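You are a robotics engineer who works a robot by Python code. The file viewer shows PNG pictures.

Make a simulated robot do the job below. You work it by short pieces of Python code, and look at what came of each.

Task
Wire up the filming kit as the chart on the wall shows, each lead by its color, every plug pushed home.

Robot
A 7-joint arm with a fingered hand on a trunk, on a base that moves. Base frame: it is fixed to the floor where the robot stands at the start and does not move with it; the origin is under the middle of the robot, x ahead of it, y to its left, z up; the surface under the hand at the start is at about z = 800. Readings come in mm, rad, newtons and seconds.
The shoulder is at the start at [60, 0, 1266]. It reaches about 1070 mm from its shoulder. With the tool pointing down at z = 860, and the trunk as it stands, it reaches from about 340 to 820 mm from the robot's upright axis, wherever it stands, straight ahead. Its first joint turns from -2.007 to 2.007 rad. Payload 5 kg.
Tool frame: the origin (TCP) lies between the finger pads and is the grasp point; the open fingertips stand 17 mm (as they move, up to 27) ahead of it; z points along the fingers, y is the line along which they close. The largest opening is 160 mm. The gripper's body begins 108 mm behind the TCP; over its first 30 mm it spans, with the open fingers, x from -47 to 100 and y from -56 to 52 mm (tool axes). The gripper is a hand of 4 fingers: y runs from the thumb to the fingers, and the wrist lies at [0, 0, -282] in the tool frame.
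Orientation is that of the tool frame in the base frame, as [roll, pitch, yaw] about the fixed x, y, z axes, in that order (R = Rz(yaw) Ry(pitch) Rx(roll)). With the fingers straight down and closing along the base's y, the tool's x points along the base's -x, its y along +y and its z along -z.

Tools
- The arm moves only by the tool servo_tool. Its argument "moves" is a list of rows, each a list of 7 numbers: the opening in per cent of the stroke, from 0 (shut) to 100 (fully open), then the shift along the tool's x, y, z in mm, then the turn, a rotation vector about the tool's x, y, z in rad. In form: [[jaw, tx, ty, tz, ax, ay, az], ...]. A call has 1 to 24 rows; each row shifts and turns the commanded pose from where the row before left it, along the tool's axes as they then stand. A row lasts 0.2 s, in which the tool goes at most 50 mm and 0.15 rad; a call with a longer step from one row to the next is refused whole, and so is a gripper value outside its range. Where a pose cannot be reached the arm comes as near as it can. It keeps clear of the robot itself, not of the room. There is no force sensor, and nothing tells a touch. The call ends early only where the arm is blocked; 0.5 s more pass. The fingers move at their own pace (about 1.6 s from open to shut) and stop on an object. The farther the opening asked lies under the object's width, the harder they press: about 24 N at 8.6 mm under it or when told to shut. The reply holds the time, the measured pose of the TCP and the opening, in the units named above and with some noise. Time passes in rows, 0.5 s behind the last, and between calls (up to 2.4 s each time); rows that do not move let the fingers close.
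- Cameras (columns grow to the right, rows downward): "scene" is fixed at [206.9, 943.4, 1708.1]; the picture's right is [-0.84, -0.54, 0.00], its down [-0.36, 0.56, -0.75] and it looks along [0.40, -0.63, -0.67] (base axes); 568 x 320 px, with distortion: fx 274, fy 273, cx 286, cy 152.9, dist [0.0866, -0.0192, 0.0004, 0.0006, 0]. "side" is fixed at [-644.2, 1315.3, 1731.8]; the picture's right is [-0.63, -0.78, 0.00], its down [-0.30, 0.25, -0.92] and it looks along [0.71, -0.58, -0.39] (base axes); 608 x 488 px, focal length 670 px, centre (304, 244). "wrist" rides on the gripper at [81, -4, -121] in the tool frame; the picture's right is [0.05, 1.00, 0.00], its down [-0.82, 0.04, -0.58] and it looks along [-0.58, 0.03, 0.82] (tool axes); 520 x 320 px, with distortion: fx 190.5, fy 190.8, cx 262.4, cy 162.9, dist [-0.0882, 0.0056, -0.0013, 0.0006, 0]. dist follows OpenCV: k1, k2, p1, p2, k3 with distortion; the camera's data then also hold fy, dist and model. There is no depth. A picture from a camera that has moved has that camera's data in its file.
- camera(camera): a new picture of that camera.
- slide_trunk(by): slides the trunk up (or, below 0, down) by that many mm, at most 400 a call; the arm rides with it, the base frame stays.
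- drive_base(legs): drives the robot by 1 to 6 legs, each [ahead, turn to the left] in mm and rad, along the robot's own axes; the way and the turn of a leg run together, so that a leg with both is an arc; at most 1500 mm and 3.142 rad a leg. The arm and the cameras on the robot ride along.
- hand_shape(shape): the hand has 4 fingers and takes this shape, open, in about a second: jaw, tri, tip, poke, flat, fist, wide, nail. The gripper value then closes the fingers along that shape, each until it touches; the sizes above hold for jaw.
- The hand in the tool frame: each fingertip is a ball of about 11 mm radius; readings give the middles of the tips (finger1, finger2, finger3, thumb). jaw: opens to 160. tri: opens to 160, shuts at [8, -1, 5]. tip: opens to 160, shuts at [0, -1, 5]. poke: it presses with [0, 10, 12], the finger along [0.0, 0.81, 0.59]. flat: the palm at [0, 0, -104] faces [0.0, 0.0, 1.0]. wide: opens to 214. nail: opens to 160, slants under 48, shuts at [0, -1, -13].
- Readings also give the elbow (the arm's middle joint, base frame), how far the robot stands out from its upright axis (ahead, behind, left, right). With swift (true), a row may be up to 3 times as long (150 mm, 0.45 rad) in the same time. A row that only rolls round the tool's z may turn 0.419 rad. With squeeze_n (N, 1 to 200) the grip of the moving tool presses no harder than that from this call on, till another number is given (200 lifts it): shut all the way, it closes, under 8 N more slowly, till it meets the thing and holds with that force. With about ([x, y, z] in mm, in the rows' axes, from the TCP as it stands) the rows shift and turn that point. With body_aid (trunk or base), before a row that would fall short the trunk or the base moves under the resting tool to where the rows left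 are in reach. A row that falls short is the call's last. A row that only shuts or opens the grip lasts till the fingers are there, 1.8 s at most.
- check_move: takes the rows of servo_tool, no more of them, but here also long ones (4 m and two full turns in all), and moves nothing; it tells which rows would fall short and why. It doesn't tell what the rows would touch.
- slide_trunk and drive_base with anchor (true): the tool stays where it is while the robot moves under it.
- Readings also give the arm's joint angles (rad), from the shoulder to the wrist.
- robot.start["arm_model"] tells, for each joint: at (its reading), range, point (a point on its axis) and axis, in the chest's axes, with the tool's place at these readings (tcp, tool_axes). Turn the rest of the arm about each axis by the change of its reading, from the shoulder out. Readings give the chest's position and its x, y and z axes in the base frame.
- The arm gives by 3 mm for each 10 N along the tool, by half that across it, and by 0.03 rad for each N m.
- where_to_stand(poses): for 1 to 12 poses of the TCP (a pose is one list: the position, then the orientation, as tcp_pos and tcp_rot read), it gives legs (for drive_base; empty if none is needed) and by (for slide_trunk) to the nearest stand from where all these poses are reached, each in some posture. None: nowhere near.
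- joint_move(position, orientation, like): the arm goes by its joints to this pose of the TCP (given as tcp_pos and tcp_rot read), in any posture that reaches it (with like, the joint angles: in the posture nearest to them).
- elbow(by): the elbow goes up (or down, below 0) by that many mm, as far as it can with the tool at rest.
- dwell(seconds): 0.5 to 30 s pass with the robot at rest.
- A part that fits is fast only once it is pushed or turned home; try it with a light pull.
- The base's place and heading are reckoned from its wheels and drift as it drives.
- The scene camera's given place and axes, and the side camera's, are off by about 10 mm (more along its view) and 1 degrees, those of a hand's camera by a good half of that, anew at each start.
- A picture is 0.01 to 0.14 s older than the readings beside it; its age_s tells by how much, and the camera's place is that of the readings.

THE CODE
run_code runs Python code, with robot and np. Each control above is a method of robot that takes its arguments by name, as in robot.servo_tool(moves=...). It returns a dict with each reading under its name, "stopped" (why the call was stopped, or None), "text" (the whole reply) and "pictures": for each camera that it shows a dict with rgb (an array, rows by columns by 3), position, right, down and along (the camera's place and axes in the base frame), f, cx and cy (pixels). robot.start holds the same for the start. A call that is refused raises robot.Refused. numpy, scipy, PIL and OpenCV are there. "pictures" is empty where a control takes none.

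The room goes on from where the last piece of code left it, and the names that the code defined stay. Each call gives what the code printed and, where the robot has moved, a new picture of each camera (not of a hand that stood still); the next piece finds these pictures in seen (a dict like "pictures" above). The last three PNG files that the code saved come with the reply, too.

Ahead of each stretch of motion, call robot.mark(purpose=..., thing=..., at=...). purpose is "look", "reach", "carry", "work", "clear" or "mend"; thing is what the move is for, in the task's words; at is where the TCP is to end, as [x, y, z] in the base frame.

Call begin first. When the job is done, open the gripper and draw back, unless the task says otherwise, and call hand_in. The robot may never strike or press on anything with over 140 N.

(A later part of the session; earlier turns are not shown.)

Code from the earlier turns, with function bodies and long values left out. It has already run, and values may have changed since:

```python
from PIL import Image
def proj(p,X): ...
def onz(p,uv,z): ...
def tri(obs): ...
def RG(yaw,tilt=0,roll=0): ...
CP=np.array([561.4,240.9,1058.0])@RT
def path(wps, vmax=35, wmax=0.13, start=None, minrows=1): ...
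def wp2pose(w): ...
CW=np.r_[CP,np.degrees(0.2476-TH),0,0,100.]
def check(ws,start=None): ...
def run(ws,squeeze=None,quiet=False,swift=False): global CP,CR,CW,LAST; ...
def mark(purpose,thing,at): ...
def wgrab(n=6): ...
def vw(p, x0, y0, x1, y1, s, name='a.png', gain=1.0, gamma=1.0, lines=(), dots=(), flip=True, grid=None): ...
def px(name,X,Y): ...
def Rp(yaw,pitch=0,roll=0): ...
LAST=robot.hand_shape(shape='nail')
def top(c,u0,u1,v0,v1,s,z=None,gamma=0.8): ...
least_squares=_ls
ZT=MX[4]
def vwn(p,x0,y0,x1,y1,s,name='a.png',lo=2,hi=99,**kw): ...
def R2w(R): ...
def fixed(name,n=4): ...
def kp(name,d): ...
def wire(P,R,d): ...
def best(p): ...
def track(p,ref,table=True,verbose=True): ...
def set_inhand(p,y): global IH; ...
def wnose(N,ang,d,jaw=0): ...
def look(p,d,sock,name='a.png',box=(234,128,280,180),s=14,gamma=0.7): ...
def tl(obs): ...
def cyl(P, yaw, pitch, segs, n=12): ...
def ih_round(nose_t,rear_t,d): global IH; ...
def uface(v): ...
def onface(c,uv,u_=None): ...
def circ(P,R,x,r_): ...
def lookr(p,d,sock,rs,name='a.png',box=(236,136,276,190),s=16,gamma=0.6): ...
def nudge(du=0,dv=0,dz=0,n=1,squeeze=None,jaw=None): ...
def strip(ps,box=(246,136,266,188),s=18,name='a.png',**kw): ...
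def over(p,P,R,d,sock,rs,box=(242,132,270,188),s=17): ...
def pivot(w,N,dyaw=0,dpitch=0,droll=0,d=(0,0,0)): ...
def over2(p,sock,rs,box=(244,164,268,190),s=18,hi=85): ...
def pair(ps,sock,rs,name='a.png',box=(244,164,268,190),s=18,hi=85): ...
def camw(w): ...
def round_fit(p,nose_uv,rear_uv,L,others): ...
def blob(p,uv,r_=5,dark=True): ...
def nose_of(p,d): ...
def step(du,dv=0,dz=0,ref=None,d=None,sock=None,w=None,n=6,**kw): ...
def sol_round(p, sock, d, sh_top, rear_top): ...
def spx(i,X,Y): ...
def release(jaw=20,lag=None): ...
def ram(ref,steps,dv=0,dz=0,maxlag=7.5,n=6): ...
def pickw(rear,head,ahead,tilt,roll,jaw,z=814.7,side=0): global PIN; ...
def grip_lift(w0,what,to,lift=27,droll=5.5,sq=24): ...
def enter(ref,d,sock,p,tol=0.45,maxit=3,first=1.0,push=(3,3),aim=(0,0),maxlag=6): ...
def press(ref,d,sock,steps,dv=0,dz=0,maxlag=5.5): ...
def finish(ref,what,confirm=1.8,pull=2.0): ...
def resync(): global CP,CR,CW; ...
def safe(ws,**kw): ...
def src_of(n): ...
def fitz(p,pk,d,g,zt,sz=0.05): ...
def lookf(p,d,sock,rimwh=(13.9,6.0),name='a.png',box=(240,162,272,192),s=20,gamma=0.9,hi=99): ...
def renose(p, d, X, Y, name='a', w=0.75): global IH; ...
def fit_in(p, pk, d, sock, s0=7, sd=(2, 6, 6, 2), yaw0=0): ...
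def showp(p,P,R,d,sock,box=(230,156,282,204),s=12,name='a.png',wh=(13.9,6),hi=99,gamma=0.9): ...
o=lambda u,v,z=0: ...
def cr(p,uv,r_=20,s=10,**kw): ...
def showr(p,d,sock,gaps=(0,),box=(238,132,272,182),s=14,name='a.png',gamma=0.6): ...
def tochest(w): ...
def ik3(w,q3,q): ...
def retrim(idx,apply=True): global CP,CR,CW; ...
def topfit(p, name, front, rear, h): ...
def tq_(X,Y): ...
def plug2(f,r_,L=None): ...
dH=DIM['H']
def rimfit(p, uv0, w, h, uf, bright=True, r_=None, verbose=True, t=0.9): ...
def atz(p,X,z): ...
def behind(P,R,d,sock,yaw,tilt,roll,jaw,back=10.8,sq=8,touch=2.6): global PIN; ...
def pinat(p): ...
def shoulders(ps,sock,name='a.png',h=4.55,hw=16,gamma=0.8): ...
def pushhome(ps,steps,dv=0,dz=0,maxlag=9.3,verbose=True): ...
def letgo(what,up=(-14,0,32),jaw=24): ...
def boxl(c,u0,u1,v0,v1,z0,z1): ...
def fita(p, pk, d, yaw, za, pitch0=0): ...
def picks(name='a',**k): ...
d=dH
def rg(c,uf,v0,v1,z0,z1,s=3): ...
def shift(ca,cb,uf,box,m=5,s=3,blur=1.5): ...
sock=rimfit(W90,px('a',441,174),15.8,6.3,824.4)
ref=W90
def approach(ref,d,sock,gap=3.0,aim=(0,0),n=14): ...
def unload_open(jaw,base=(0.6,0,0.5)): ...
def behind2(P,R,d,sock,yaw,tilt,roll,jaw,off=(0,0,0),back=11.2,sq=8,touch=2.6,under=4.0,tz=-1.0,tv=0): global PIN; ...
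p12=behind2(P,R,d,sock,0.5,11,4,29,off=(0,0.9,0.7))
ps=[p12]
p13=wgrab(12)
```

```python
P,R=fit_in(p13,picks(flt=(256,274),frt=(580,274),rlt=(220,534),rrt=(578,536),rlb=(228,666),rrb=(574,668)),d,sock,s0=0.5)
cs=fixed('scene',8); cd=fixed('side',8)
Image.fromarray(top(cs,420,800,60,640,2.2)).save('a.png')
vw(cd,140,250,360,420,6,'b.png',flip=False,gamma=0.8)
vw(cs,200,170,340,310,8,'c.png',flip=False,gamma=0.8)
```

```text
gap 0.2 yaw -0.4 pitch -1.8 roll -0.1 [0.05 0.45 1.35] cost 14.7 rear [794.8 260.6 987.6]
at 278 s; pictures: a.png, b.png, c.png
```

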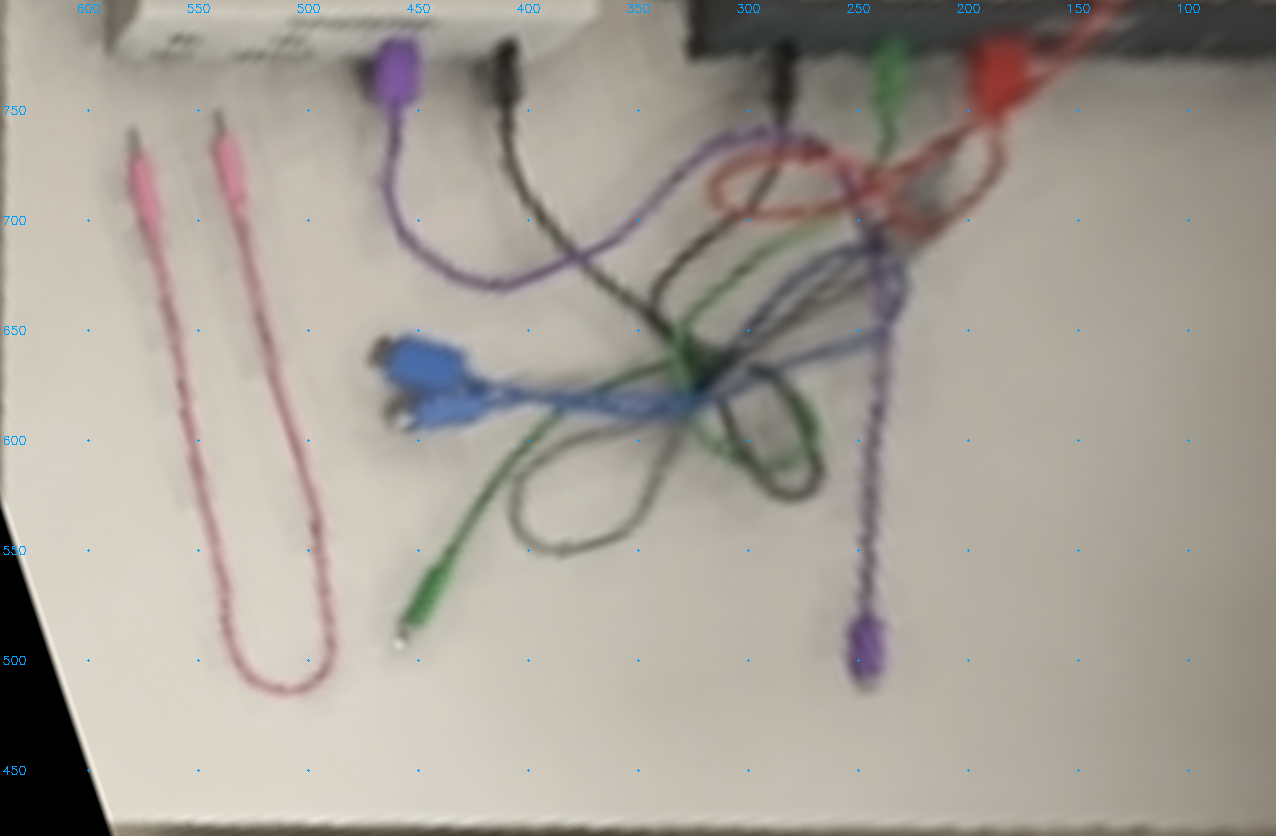

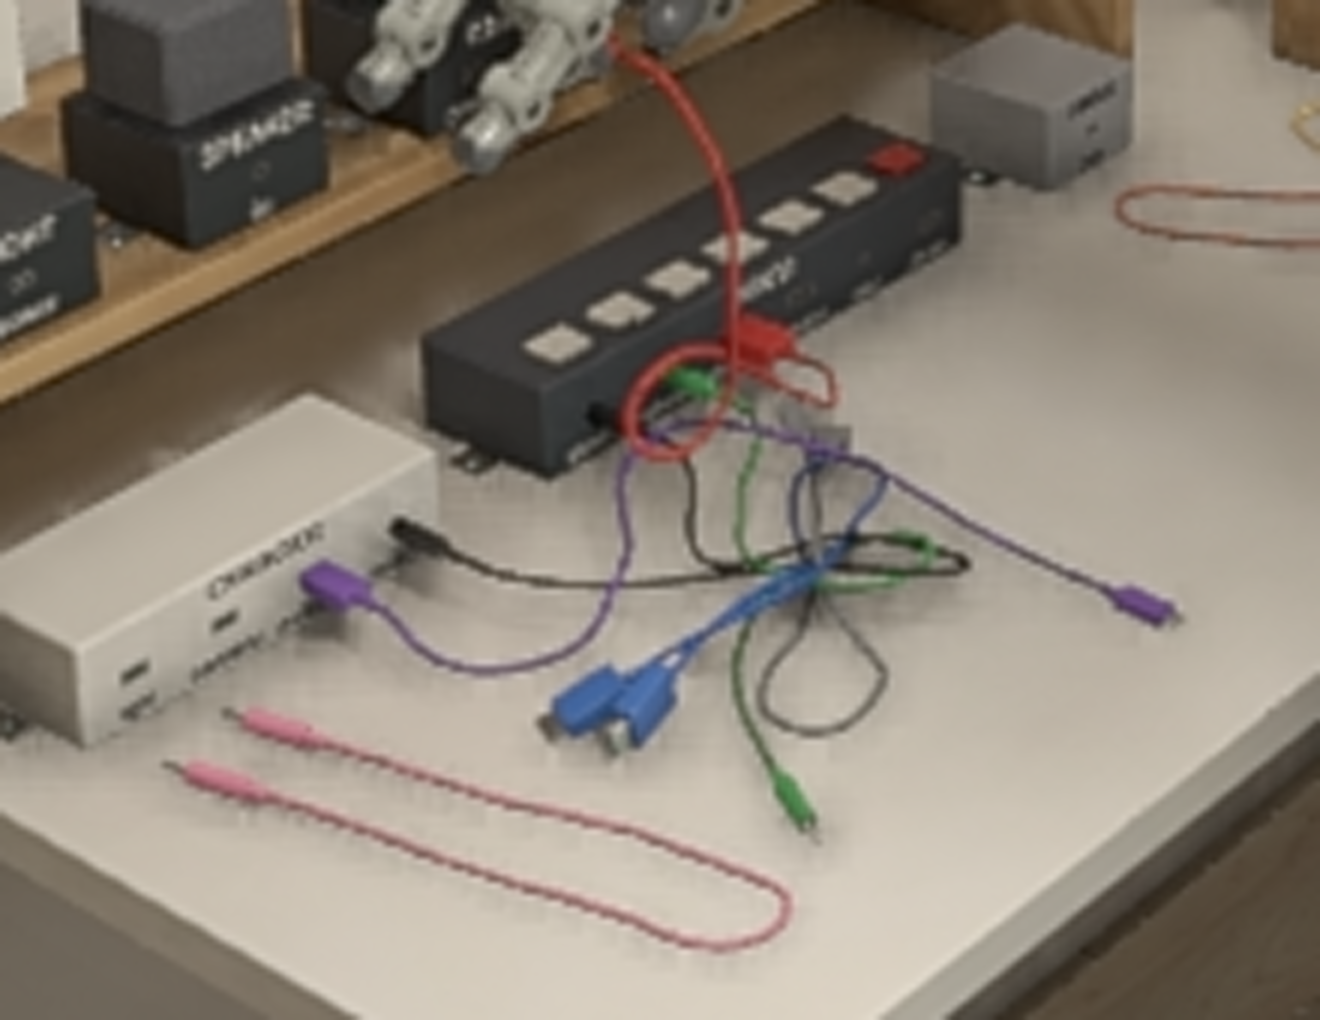

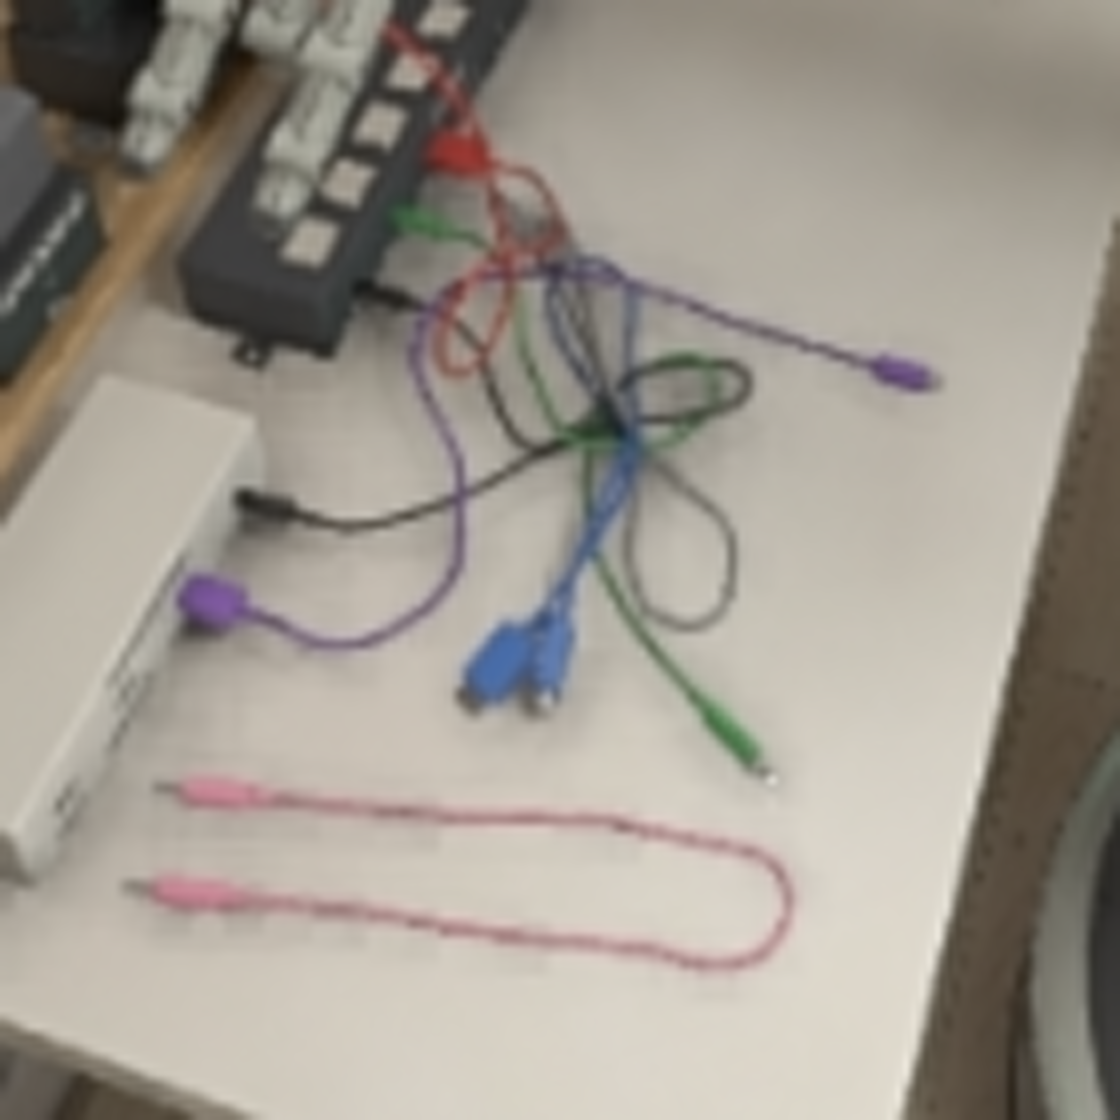

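```python
for a,b in [((632,415),(440,355)),((680,455),(470,372)),((738,250),(490,165)),((835,395),(530,170)),((965,565),(748,382))]:
    X,e=tri([(cd,px('b',*a)),(cs,px('c',*b))]); print(X.round(),e)
print(CW)
```

```text
[697. 354. 877.] [array([-0.3,  0.1]), array([ 0.2, -0.1])]
[687. 340. 853.] [array([-1.5,  0.5]), array([ 0.9, -0.7])]
[701. 280. 924.] [array([-0.1,  0. ]), array([ 0., -0.])]
[728. 181. 800.] [array([ 0.3, -0.2]), array([-0.2,  0.2])]
[572. 284. 819.] [array([-0.1,  0. ]), array([ 0.1, -0. ])]
[780.978 263.336 982.291   0.5    11.      4.     16.25 ]
at 278 s; pictures: none, as the robot has not moved
```

```python
w1=np.r_[752,266,1022,3,10,4,16.25]; w2=np.r_[690,315,1005,28,4,4,17]; w3=np.r_[648,368,925,52,-4,4,18]
ws=path([w1,w2,w3]); print(check(ws),len(ws))
mark('reach','blue lead plug',[635,440,812])
r=safe(ws); K1=wgrab(12); best(K1)
vw(K1,100,0,460,200,3.6,'a.png',gamma=0.8)
```

```text
every row is in reach
fingertips at the last pose, as now bent (base frame): [[424.0, 531.0, 950.0], [527.0, 517.0, 938.0], [449.0, 586.0, 945.0], [572.0, 496.0, 937.0]] 10
t 280.2 cmd [648. 368. 925.  52.  -4.   4.  18.] err [-0.1 -0.3 -0.1] [0.13 0.02 0.  ] w 27.2 q [-0.39  0.79 -0.14  1.76 -0.02  0.8  -2.54] tips [-0.3, 25.3, -10.7] [1.1, -26.9, -14.0]
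at 280 s; pictures: scene, wrist, side, a.png
```

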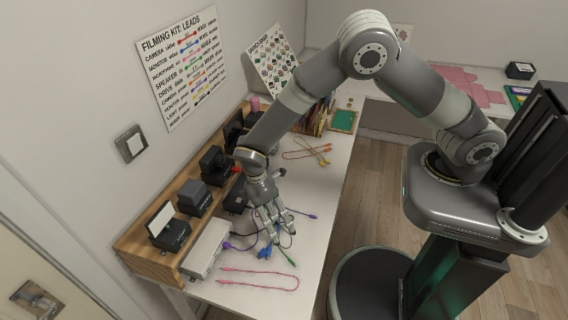

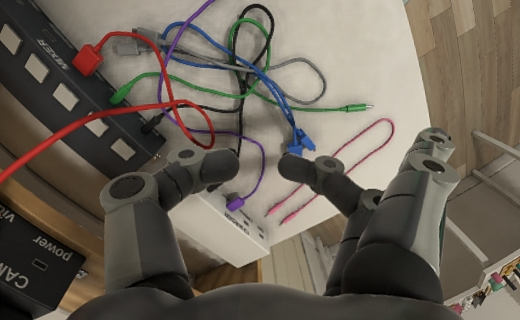

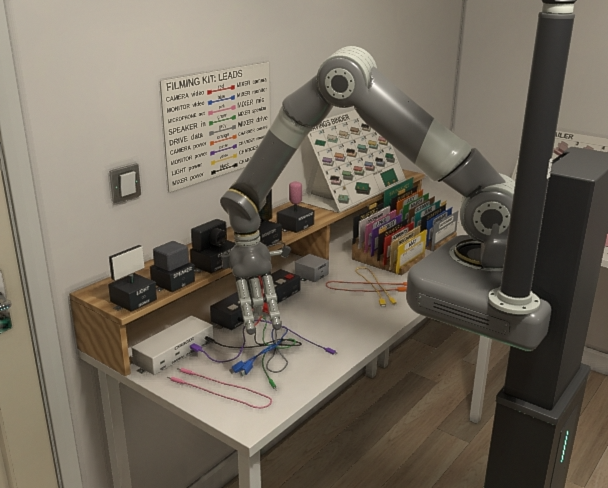

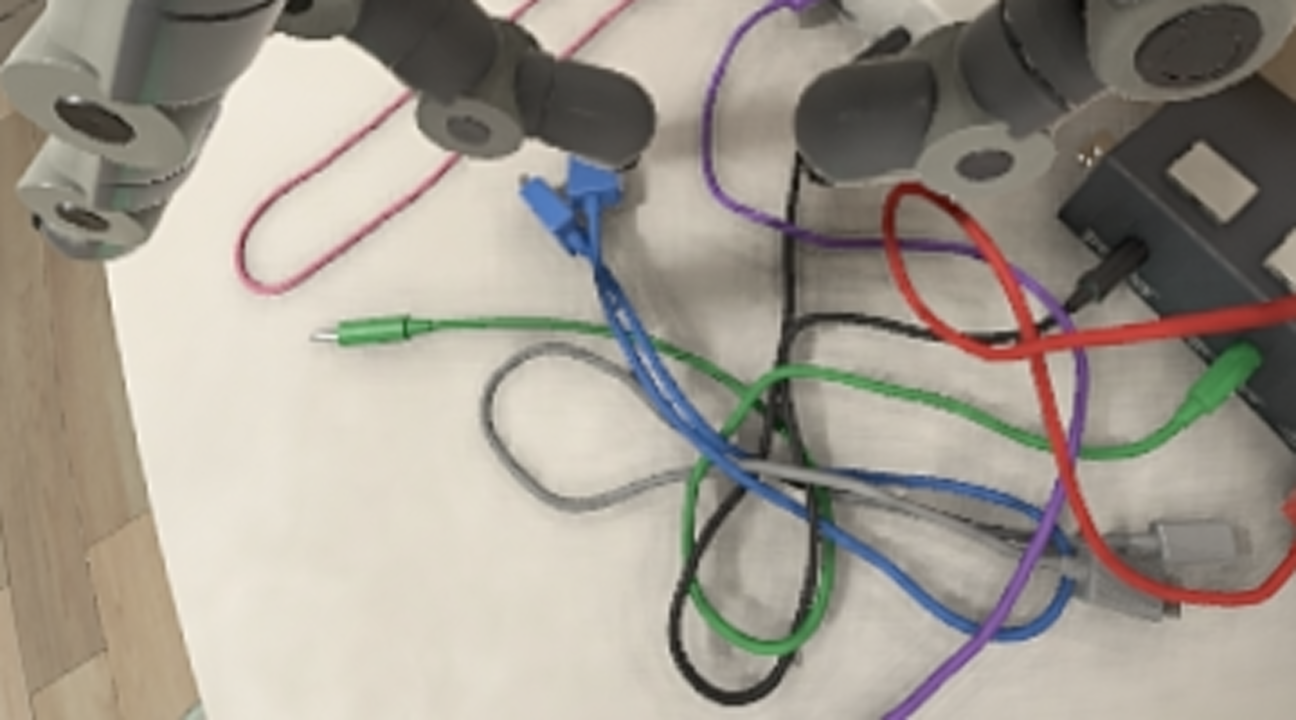

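```python
K1=wgrab(30); best(K1)
vw(K1,212,40,292,104,16,'a.png',gamma=0.8)
vw(K1,262,86,326,166,13,'b.png',gamma=0.8)
vw(K1,100,10,220,80,11,'c.png',gamma=0.8)
```

```text
at 280 s; pictures: a.png, b.png, c.png
```

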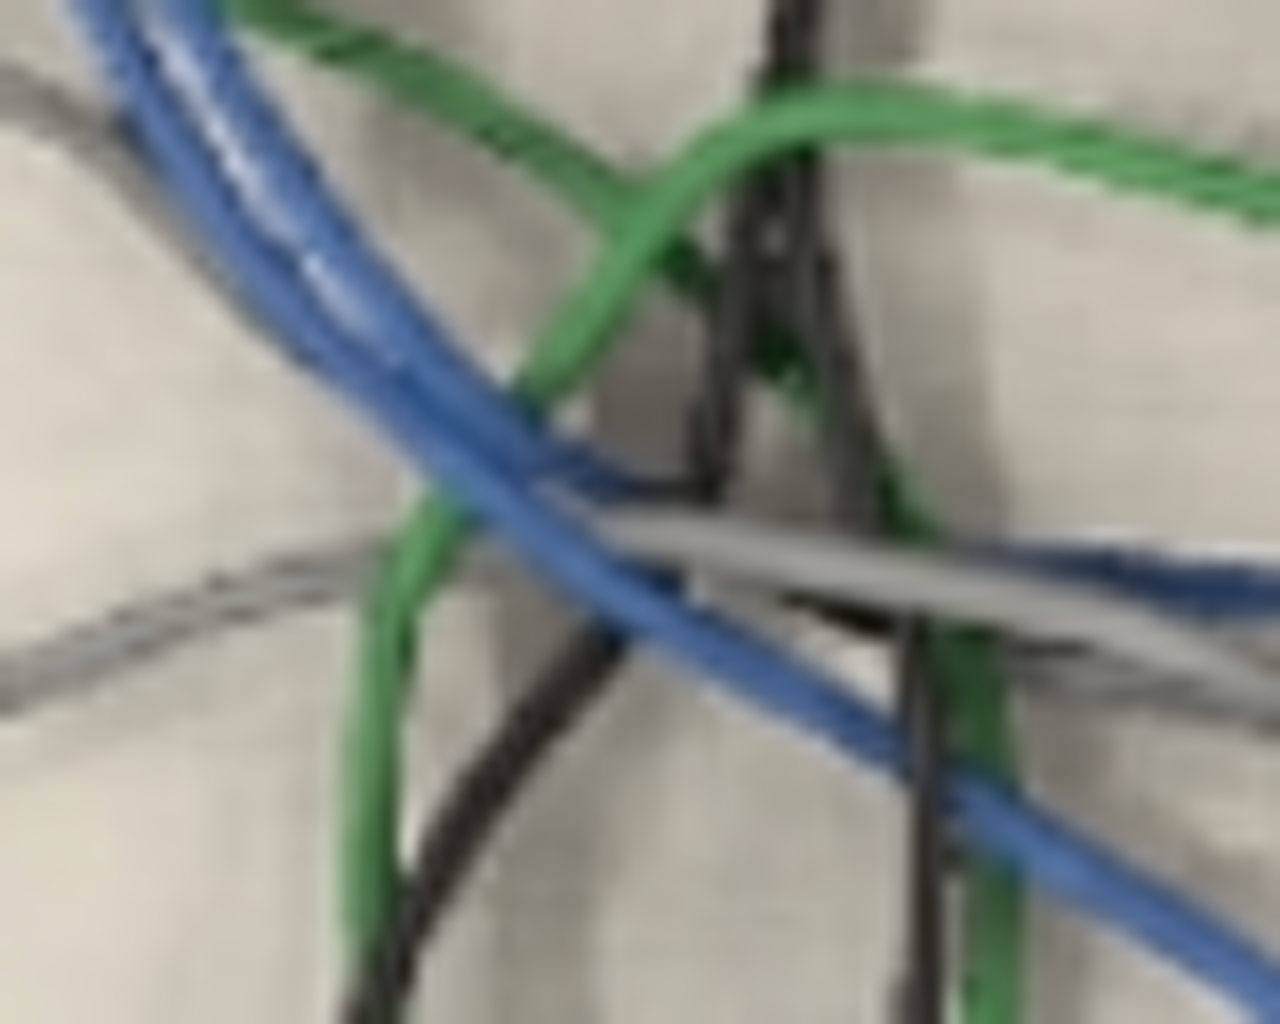

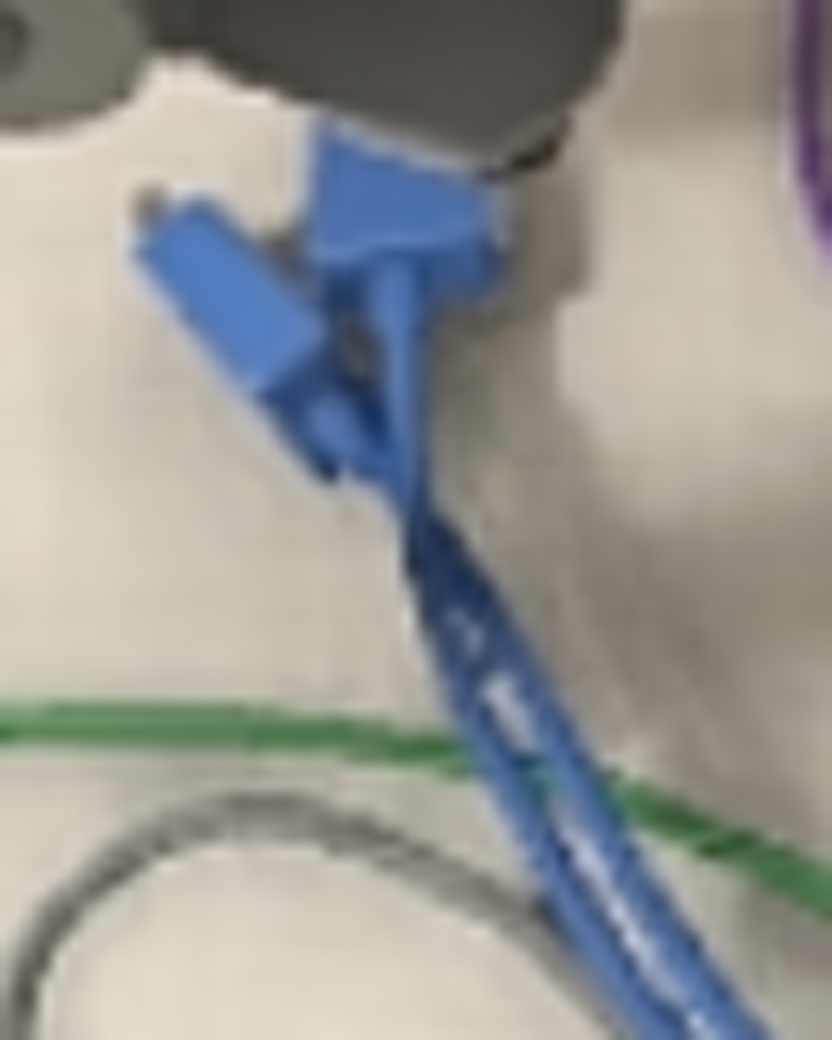

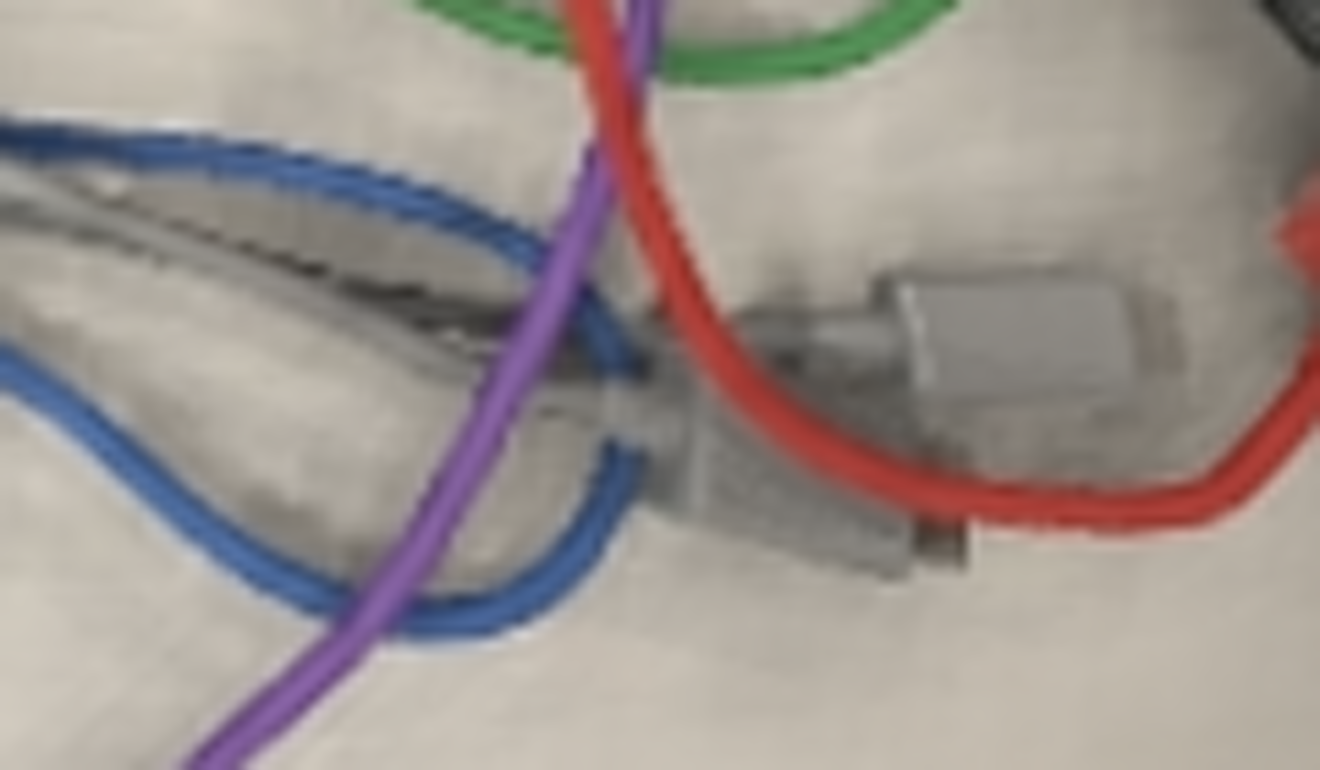

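```python
c=best(K1)
for z in (ZT+9,ZT+14): print([onz(c,px('b',*a),z).round(1) for a in [(315,255),(500,228),(322,125)]])
print([onz(c,px('b',*a),ZT+20).round(1) for a in [(255,392),(328,332),(140,250),(212,200)]])
w0=pickw([627,424],70,8,12,6,29,z=814.9+42)
ws=path([w0]); print(check(ws))
r=safe(ws); K2=wgrab(16); best(K2)
vw(K2,200,110,320,220,9,'a.png',gamma=0.8)
```

```text
[array([620.2, 447.5, 811.4]), array([639.3, 437.7, 811.4]), array([629.1, 462.1, 811.4])]
[array([620. , 444.5, 816.4]), array([638.7, 434.9, 816.4]), array([628.7, 458.9, 816.4])]
[array([606.7, 430.4, 822.4]), array([616.5, 431.9, 822.4]), array([604.1, 453.2, 822.4]), array([613.6, 453.9, 822.4])]
every row is in reach
fingertips at the last pose, as now bent (base frame): [[387.0, 549.0, 865.0], [488.0, 567.0, 858.0], [395.0, 607.0, 877.0], [540.0, 561.0, 856.0]]
t 281.8 cmd [627.3 435.1 844.8  70.   12.    6.   18.1] err [ 1.9 -0.7 -0.4] [ 0.04 -0.16 -0.25] w 27.2 q [-0.08  0.94  0.28  1.84 -0.08  0.39 -2.64] tips [-0.3, 25.3, -10.7] [1.1, -26.9, -14.0]
at 282 s; pictures: scene, wrist, side, a.png
```

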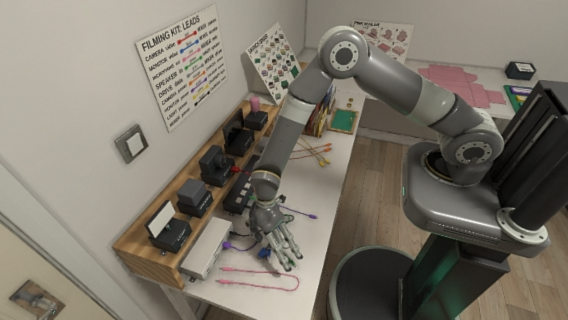

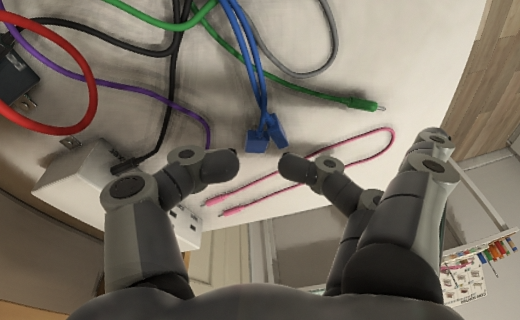

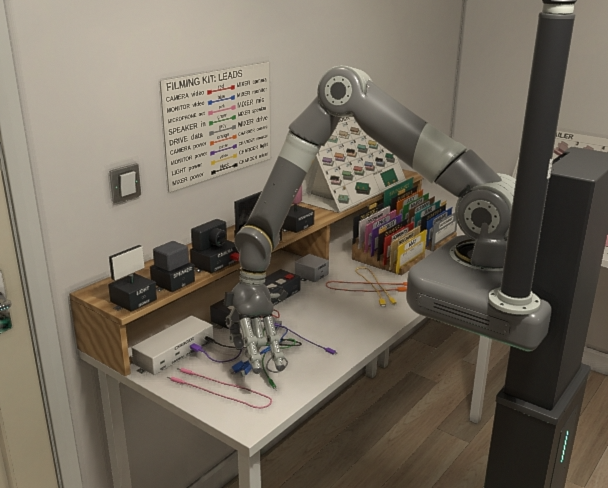

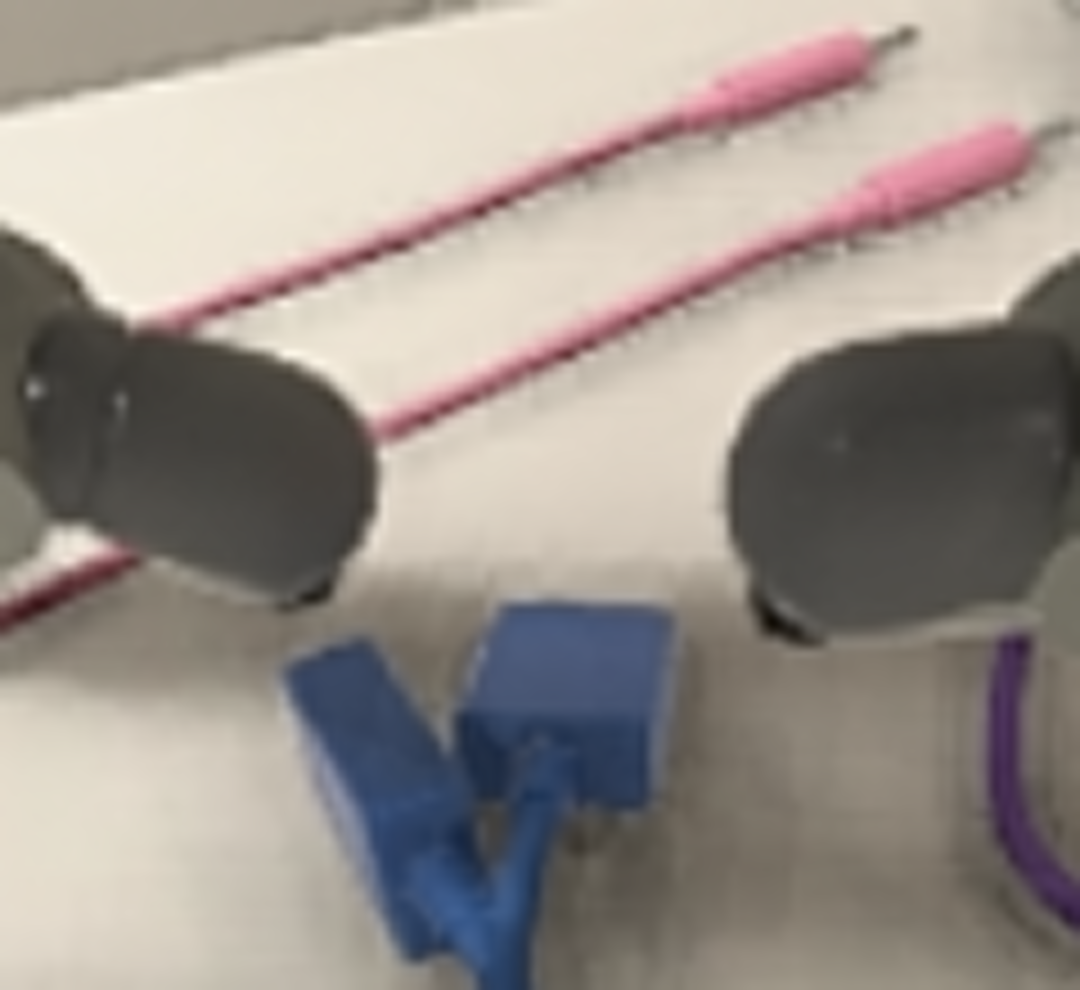

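```python
def fitn(obs,d,g,desk=True,sg=(30,30,8,20,15,20)):
    # pose of a plug on the desk from corner picks in several pictures; its lowest corner rests on the desk
    ks=['flb','frb','rlb','rrb','flt','frt','rlt','rrt','tlb','trb','tlt','trt']
    def f(y):
        R=Rp(*y[3:6]); dd=d.copy(); dd[1]+=y[6]
        low=min((y[:3]+R@kp(k,d))[2] for k in ks)
        return np.r_[(y[:6]-g)/sg,y[6]/0.7,[(low-ZT)/0.4] if desk else [],np.concatenate([(proj(c,y[:3]+R@kp(k,dd))-uv)/s for c,pk,s in obs for k,uv in pk.items()])]
    o=least_squares(f,np.r_[g,0]); P,R=o.x[:3],Rp(*o.x[3:6]); print('shoulder',P.round(1),'ang',o.x[3:6].round(1),'rear',(P-R[:,0]*d[0]).round(1),'cost',round(o.cost,1)); return P,R
pk2=picks(flt=(497,603),frt=(678,606),rlt=(456,711),rrt=(661,724),rlb=(458,802),rrb=(648,812))
pk1=picks('b',rlt=(312,255),rrt=(502,228),rrb=(494,298))
Pb,Rb=fitn([(best(K2),pk2,0.3),(best(K1),pk1,0.8)],dH,np.array([640,465,808,65,-10,0.]))
# twin on edge: its top is its left side if rolled +90
pe=picks(flt=(368,638),flb=(284,668),rlt=(462,782),rlb=(368,818),rrb=(405,962))
Pe,Re=fitn([(best(K2),pe,0.4),(best(K1),picks('b',rlb=(255,392),rlt=(328,332),flb=(135,250),flt=(212,200)),0.8)],dH,np.array([609,455,812,95,0,90.]))
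c=best(K2); vw(K2,200,90,320,200,9,'c.png',gamma=0.8,lines=[(proj(c,l),(0,255,0)) for l in wire(Pb,Rb,dH)]+[(proj(c,l),(255,0,0)) for l in wire(Pe,Re,dH)])
```

```text
shoulder [638.6 458.5 807.5] ang [ 66.1 -22.3   1.3] rear [627.7 433.9 818.6] cost 16.4
shoulder [609.  452.5 812.1] ang [ 97.  -13.8  91.2] rear [612.4 424.5 819. ] cost 5.7
at 282 s; pictures: c.png
```

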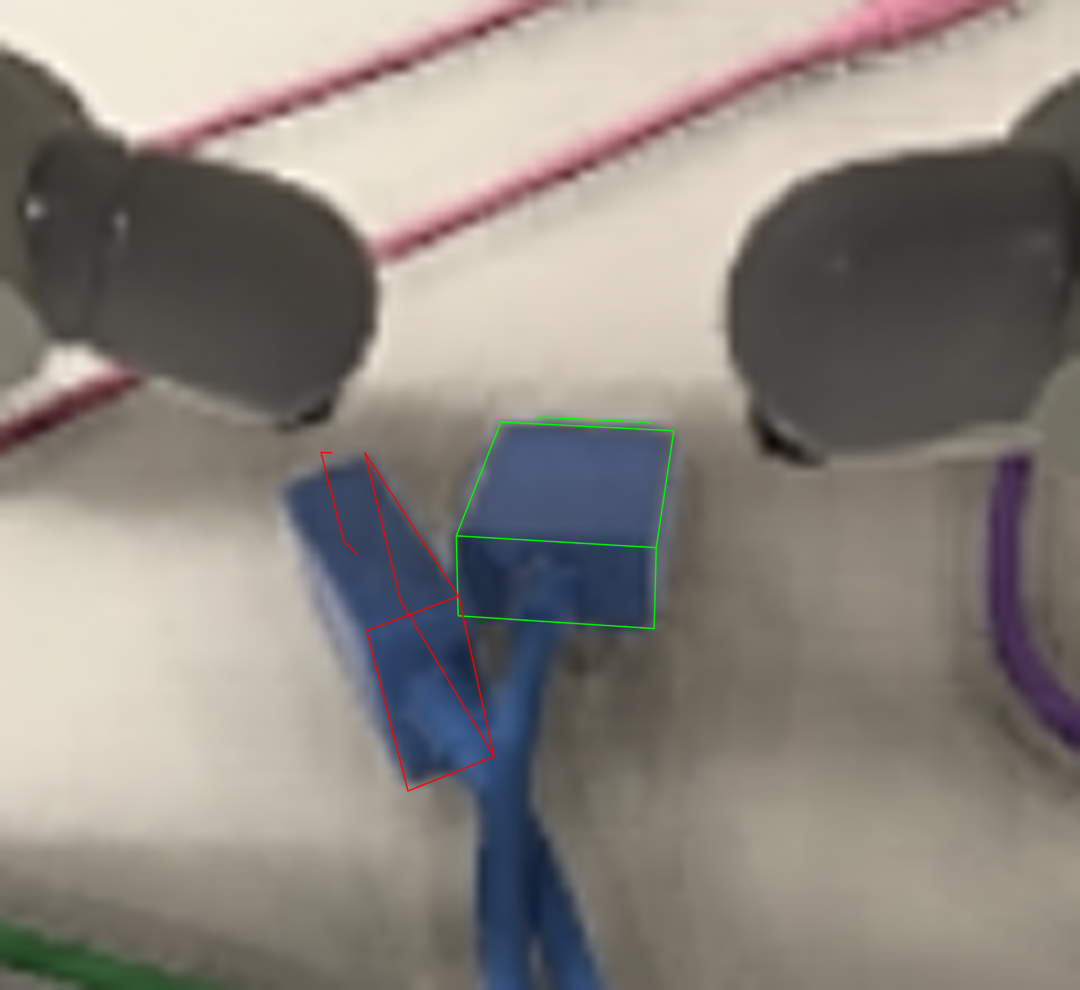

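```python
def wpick3(P,R,d,s,jaw,dtilt=12,droll=3.6,za=-4.3):
    # hand pose whose nails stand s mm ahead of the plug's rear, in the usual attitude to the plug
    H=R@RG(0,dtilt,droll); y_,t_,r_=R2w(H); y_+=360*np.round((CW[3]-y_)/360)
    return np.r_[P-R[:,0]*(d[0]-s)-H@[0,-2.0,za],y_,t_,r_,jaw/1.6]
w0=wpick3(Pb,Rb,dH,8.5,29); print(w0.round(1))
Pw,Rw,_=wp2pose(w0); print([(Pw+Rw@np.array(t)).round(1) for t in LAST['fingertips']])
ws=path([w0+[18,5,15,0,2,0,0],w0+[17.5,5,5.5,0,0,0,0]],vmax=14)+path([w0+[3,4,2.5,0,0,0,0],w0],vmax=7,start=w0+[17.5,5,5.5,0,0,0,0])
print(check(ws),len(ws))
```

```text
[628.4 441.4 811.3  64.2 -10.4   4.5  18.1]
[array([507. , 470.1, 840.5]), array([607.4, 454. , 823.7]), array([532.2, 523.1, 830. ]), array([654.2, 430.6, 823.1])]
every row is in reach
fingertips at the last pose, as now bent (base frame): [[387.0, 573.0, 840.0], [489.0, 580.0, 824.0], [399.0, 631.0, 829.0], [540.0, 570.0, 823.0]] 9
at 282 s; pictures: scene, wrist, side
```

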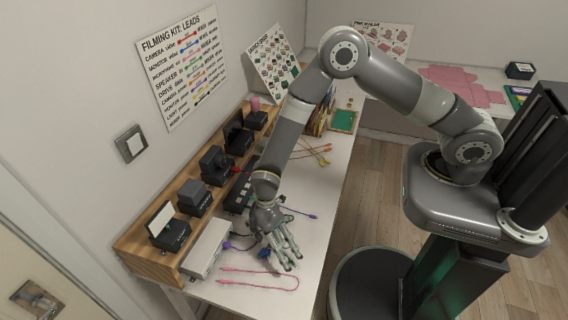

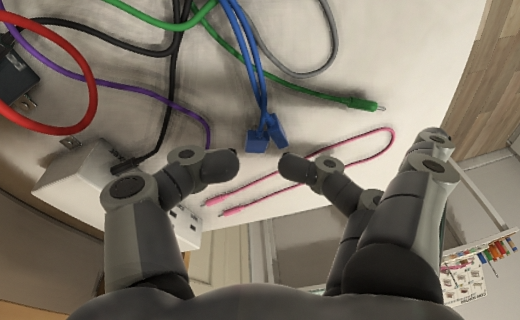

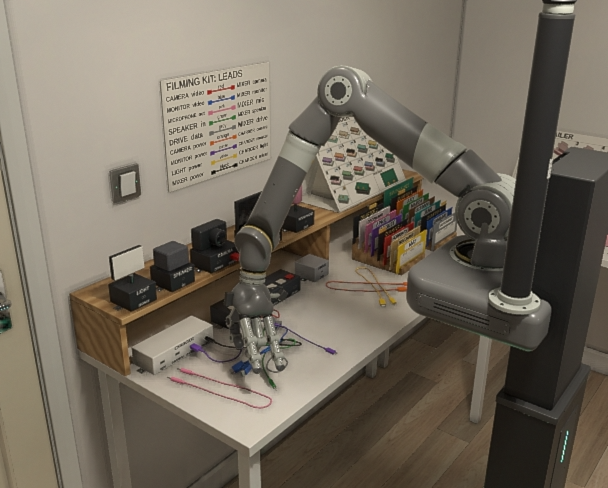

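```python
wA=w0+[17.5,2.5,5.2,0,0,0,0]
ws=path([w0+[16,2,17,0,4,0,0],wA],vmax=16)+path([w0+[4,1.5,2.5,0,0,0,0],w0],vmax=8,start=wA)
r=run(ws); K3=wgrab(16); best(K3)
c=best(K3); vw(K3,200,90,320,200,9,'a.png',gamma=0.8,lines=[(proj(c,l),(0,255,0)) for l in wire(Pb,Rb,dH)])
```

```text
t 284.1 cmd [628.4 441.4 811.3  64.2 -10.4   4.5  18.1] err [1.2 0.4 1.5] [ 0.37 -0.3  -0.03] w 28.3 q [-0.49  1.09 -0.04  1.54 -0.22  0.81 -2.42] tips [-0.6, 24.5, -11.3] [1.1, -26.9, -14.0]
at 284 s; pictures: scene, wrist, side, a.png
```

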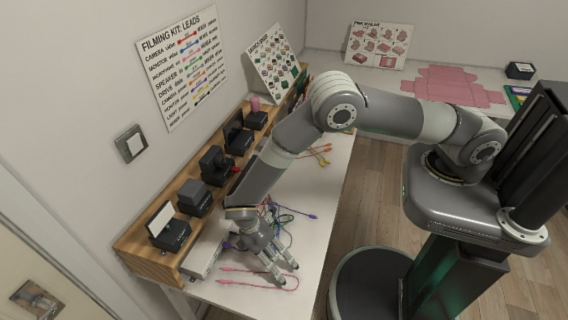

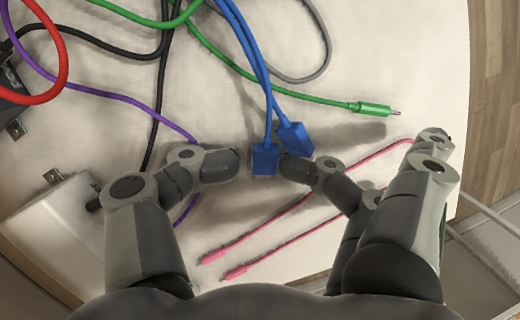

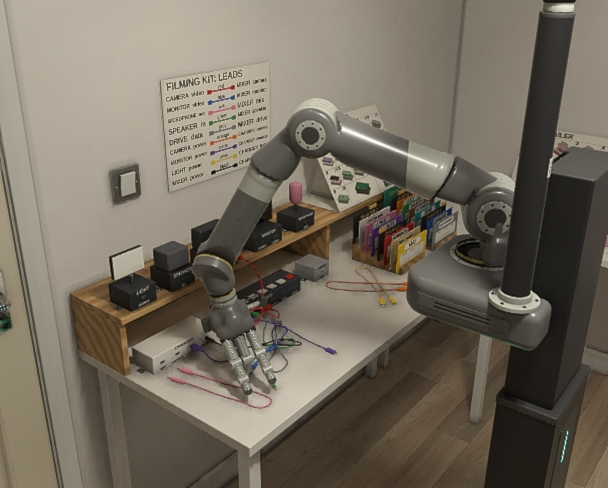

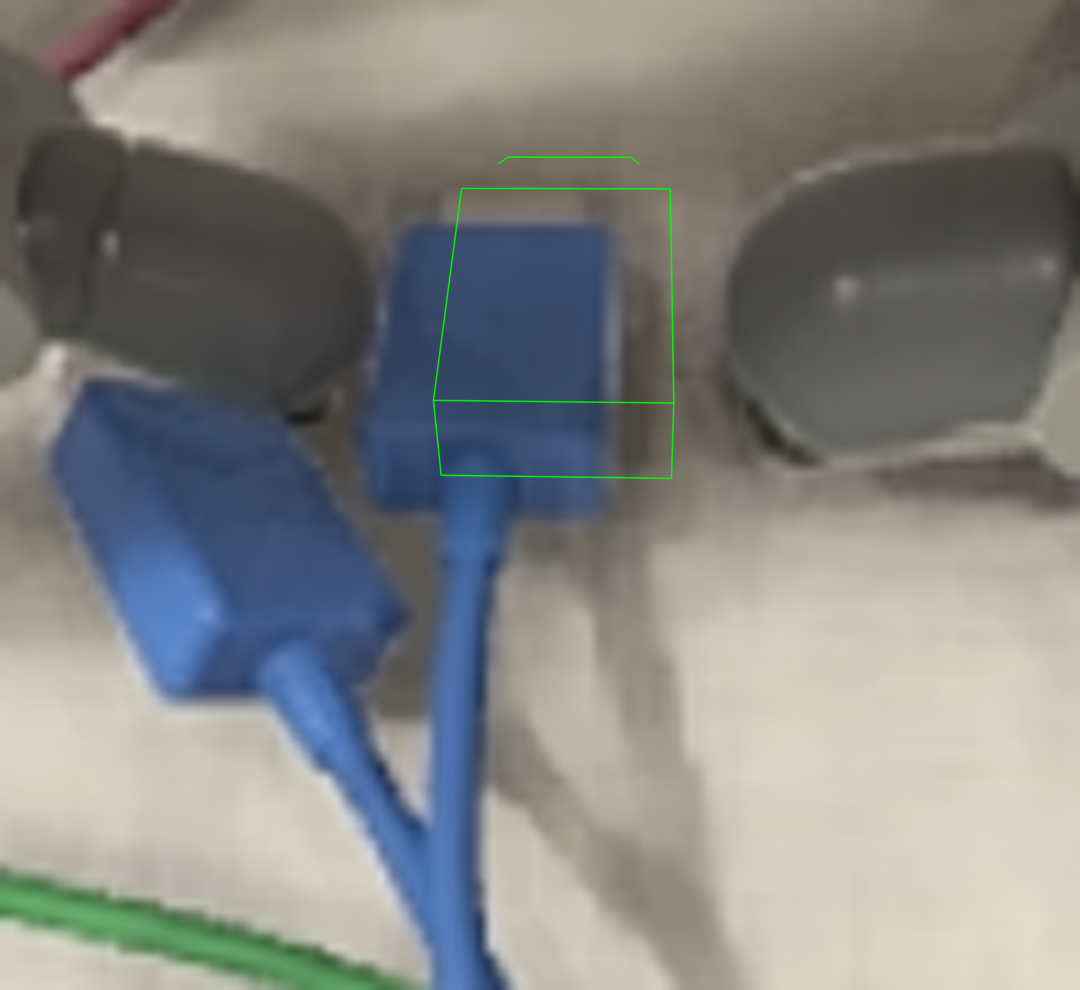

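```python
pk=picks(flt=(398,225),frt=(616,226),rlt=(362,428),rrt=(612,433),rlb=(372,514),rrb=(606,520),nlt=(450,192),nrt=(580,192))
Pb,Rb=fitn([(best(K3),pk,0.3)],dH,np.array([632,455,807,64,-22,0.]))
w1=wpick3(Pb,Rb,dH,8.5,29); print(w1.round(1),(w1-CW).round(1))
```

```text
shoulder [631.9 456.9 807.9] ang [ 66.2 -24.8   2.1] rear [621.2 432.7 820.1] cost 9.4
[621.8 439.9 812.6  63.9 -12.9   5.1  18.1] [-6.6 -1.5  1.3 -0.4 -2.5  0.7  0. ]
at 284 s; pictures: none, as the robot has not moved
```

```python
run([w1],quiet=True)
r=grip_lift(w1,'blue lead plug to MIXER monitor',[745,151,822],lift=27,droll=0)
print(r['fingertips'])
K4=wgrab(8); vw(K4,200,90,320,200,8,'a.png',gamma=0.8)
```

```text
t 286.3 cmd [621.8 439.9 812.6  63.9 -12.9   5.1   0. ] err [-0.  -0.4  0.5] [-0.06 -0.31  0.11] w 12.1 q [-0.52  1.1  -0.06  1.52 -0.24  0.88 -2.42] tips [0.2, 15.8, -11.5] [0.1, -20.8, -15.1]
t 287.6 cmd [621.8 439.9 839.6  63.9 -12.9   5.1   0. ] err [ 0.5  0.3 -0.7] [-0.06 -0.43  0.07] w 10.2 q [-0.51  1.04 -0.06  1.55 -0.26  0.91 -2.42] tips [0.5, 15.7, -11.9] [0.2, -20.1, -12.3]
[[30.0, 103.3, 1.3], [0.5, 15.7, -11.9], [-30.4, 95.3, 4.0], [0.2, -20.1, -12.3]]
at 288 s; pictures: scene, wrist, side, a.png
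```

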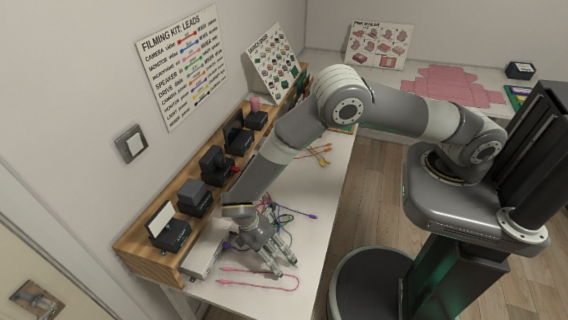

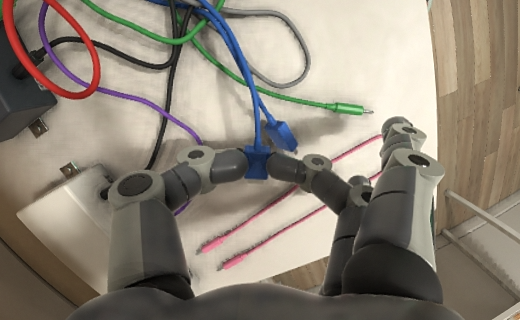

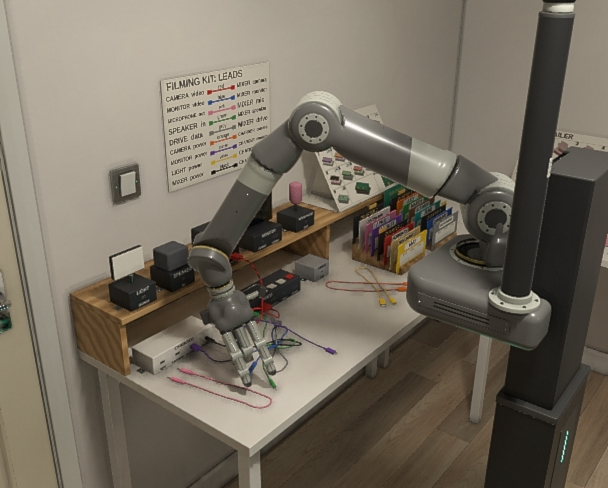

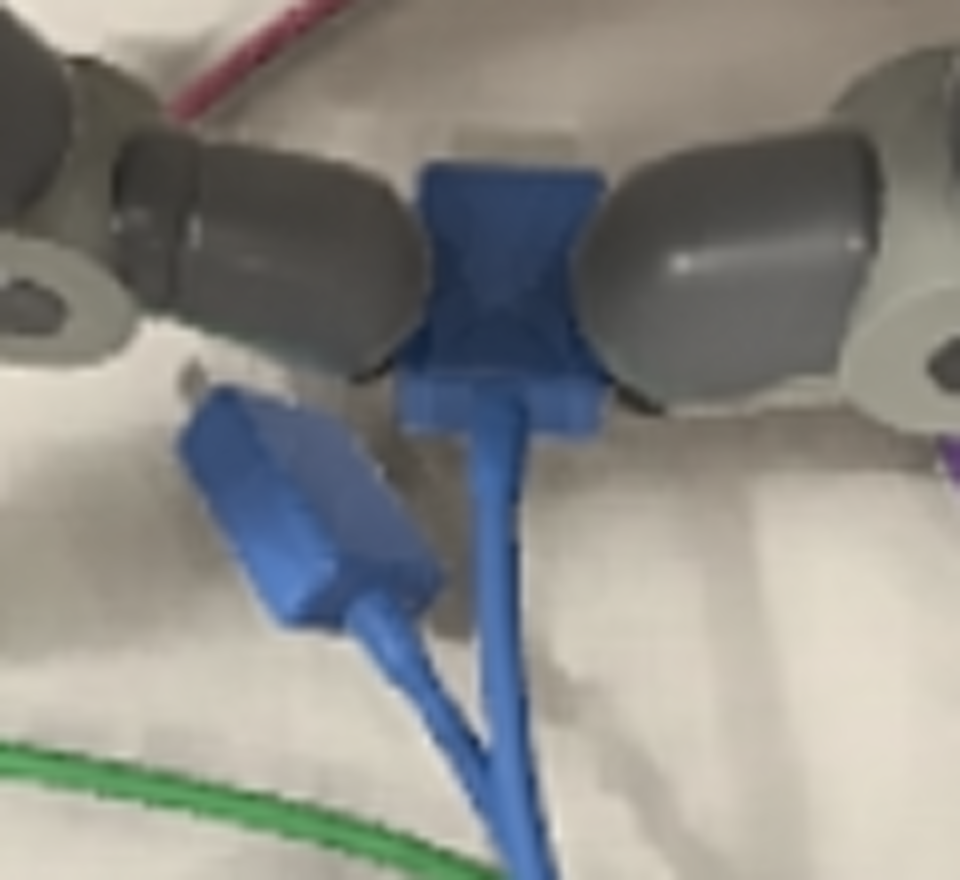

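```python
def both(box=(140,130,380,420),s=3.4,boxs=(200,130,340,310),ss=5.5,name='a.png'):
    global cs,cd
    cs=fixed('scene',4); cd=fixed('side',4)
    a=vw(cd,*box,s,'d_.png',flip=False,gamma=0.8); b=vw(cs,*boxs,ss,'s_.png',flip=False,gamma=0.8)
    h=max(a.shape[0],b.shape[0]); pad=lambda x: np.pad(x,((0,h-x.shape[0]),(0,0),(0,0)))
    Image.fromarray(np.hstack([pad(a),pad(b)])).save(name)
    import os; os.remove('d_.png'); os.remove('s_.png')
ws=path([np.r_[628,425,915,60,8,5,0],np.r_[640,385,1020,48,24,5,0]],vmax=28)
r=safe(ws); both()
K5=wgrab(8); vw(K5,100,0,420,200,4,'b.png',gamma=0.8)
```

```text
t 289.9 cmd [ 640.  385. 1020.   48.   24.    5.    0.] err [-0.4 -0.8 -1. ] [ 0.04 -0.03 -0.13] w 10.2 q [ 0.28  0.51  0.51  2.15  0.26  0.3  -2.62] tips [0.5, 15.7, -11.9] [0.2, -20.1, -12.3]
at 290 s; pictures: scene, wrist, side, a.png, b.png
```

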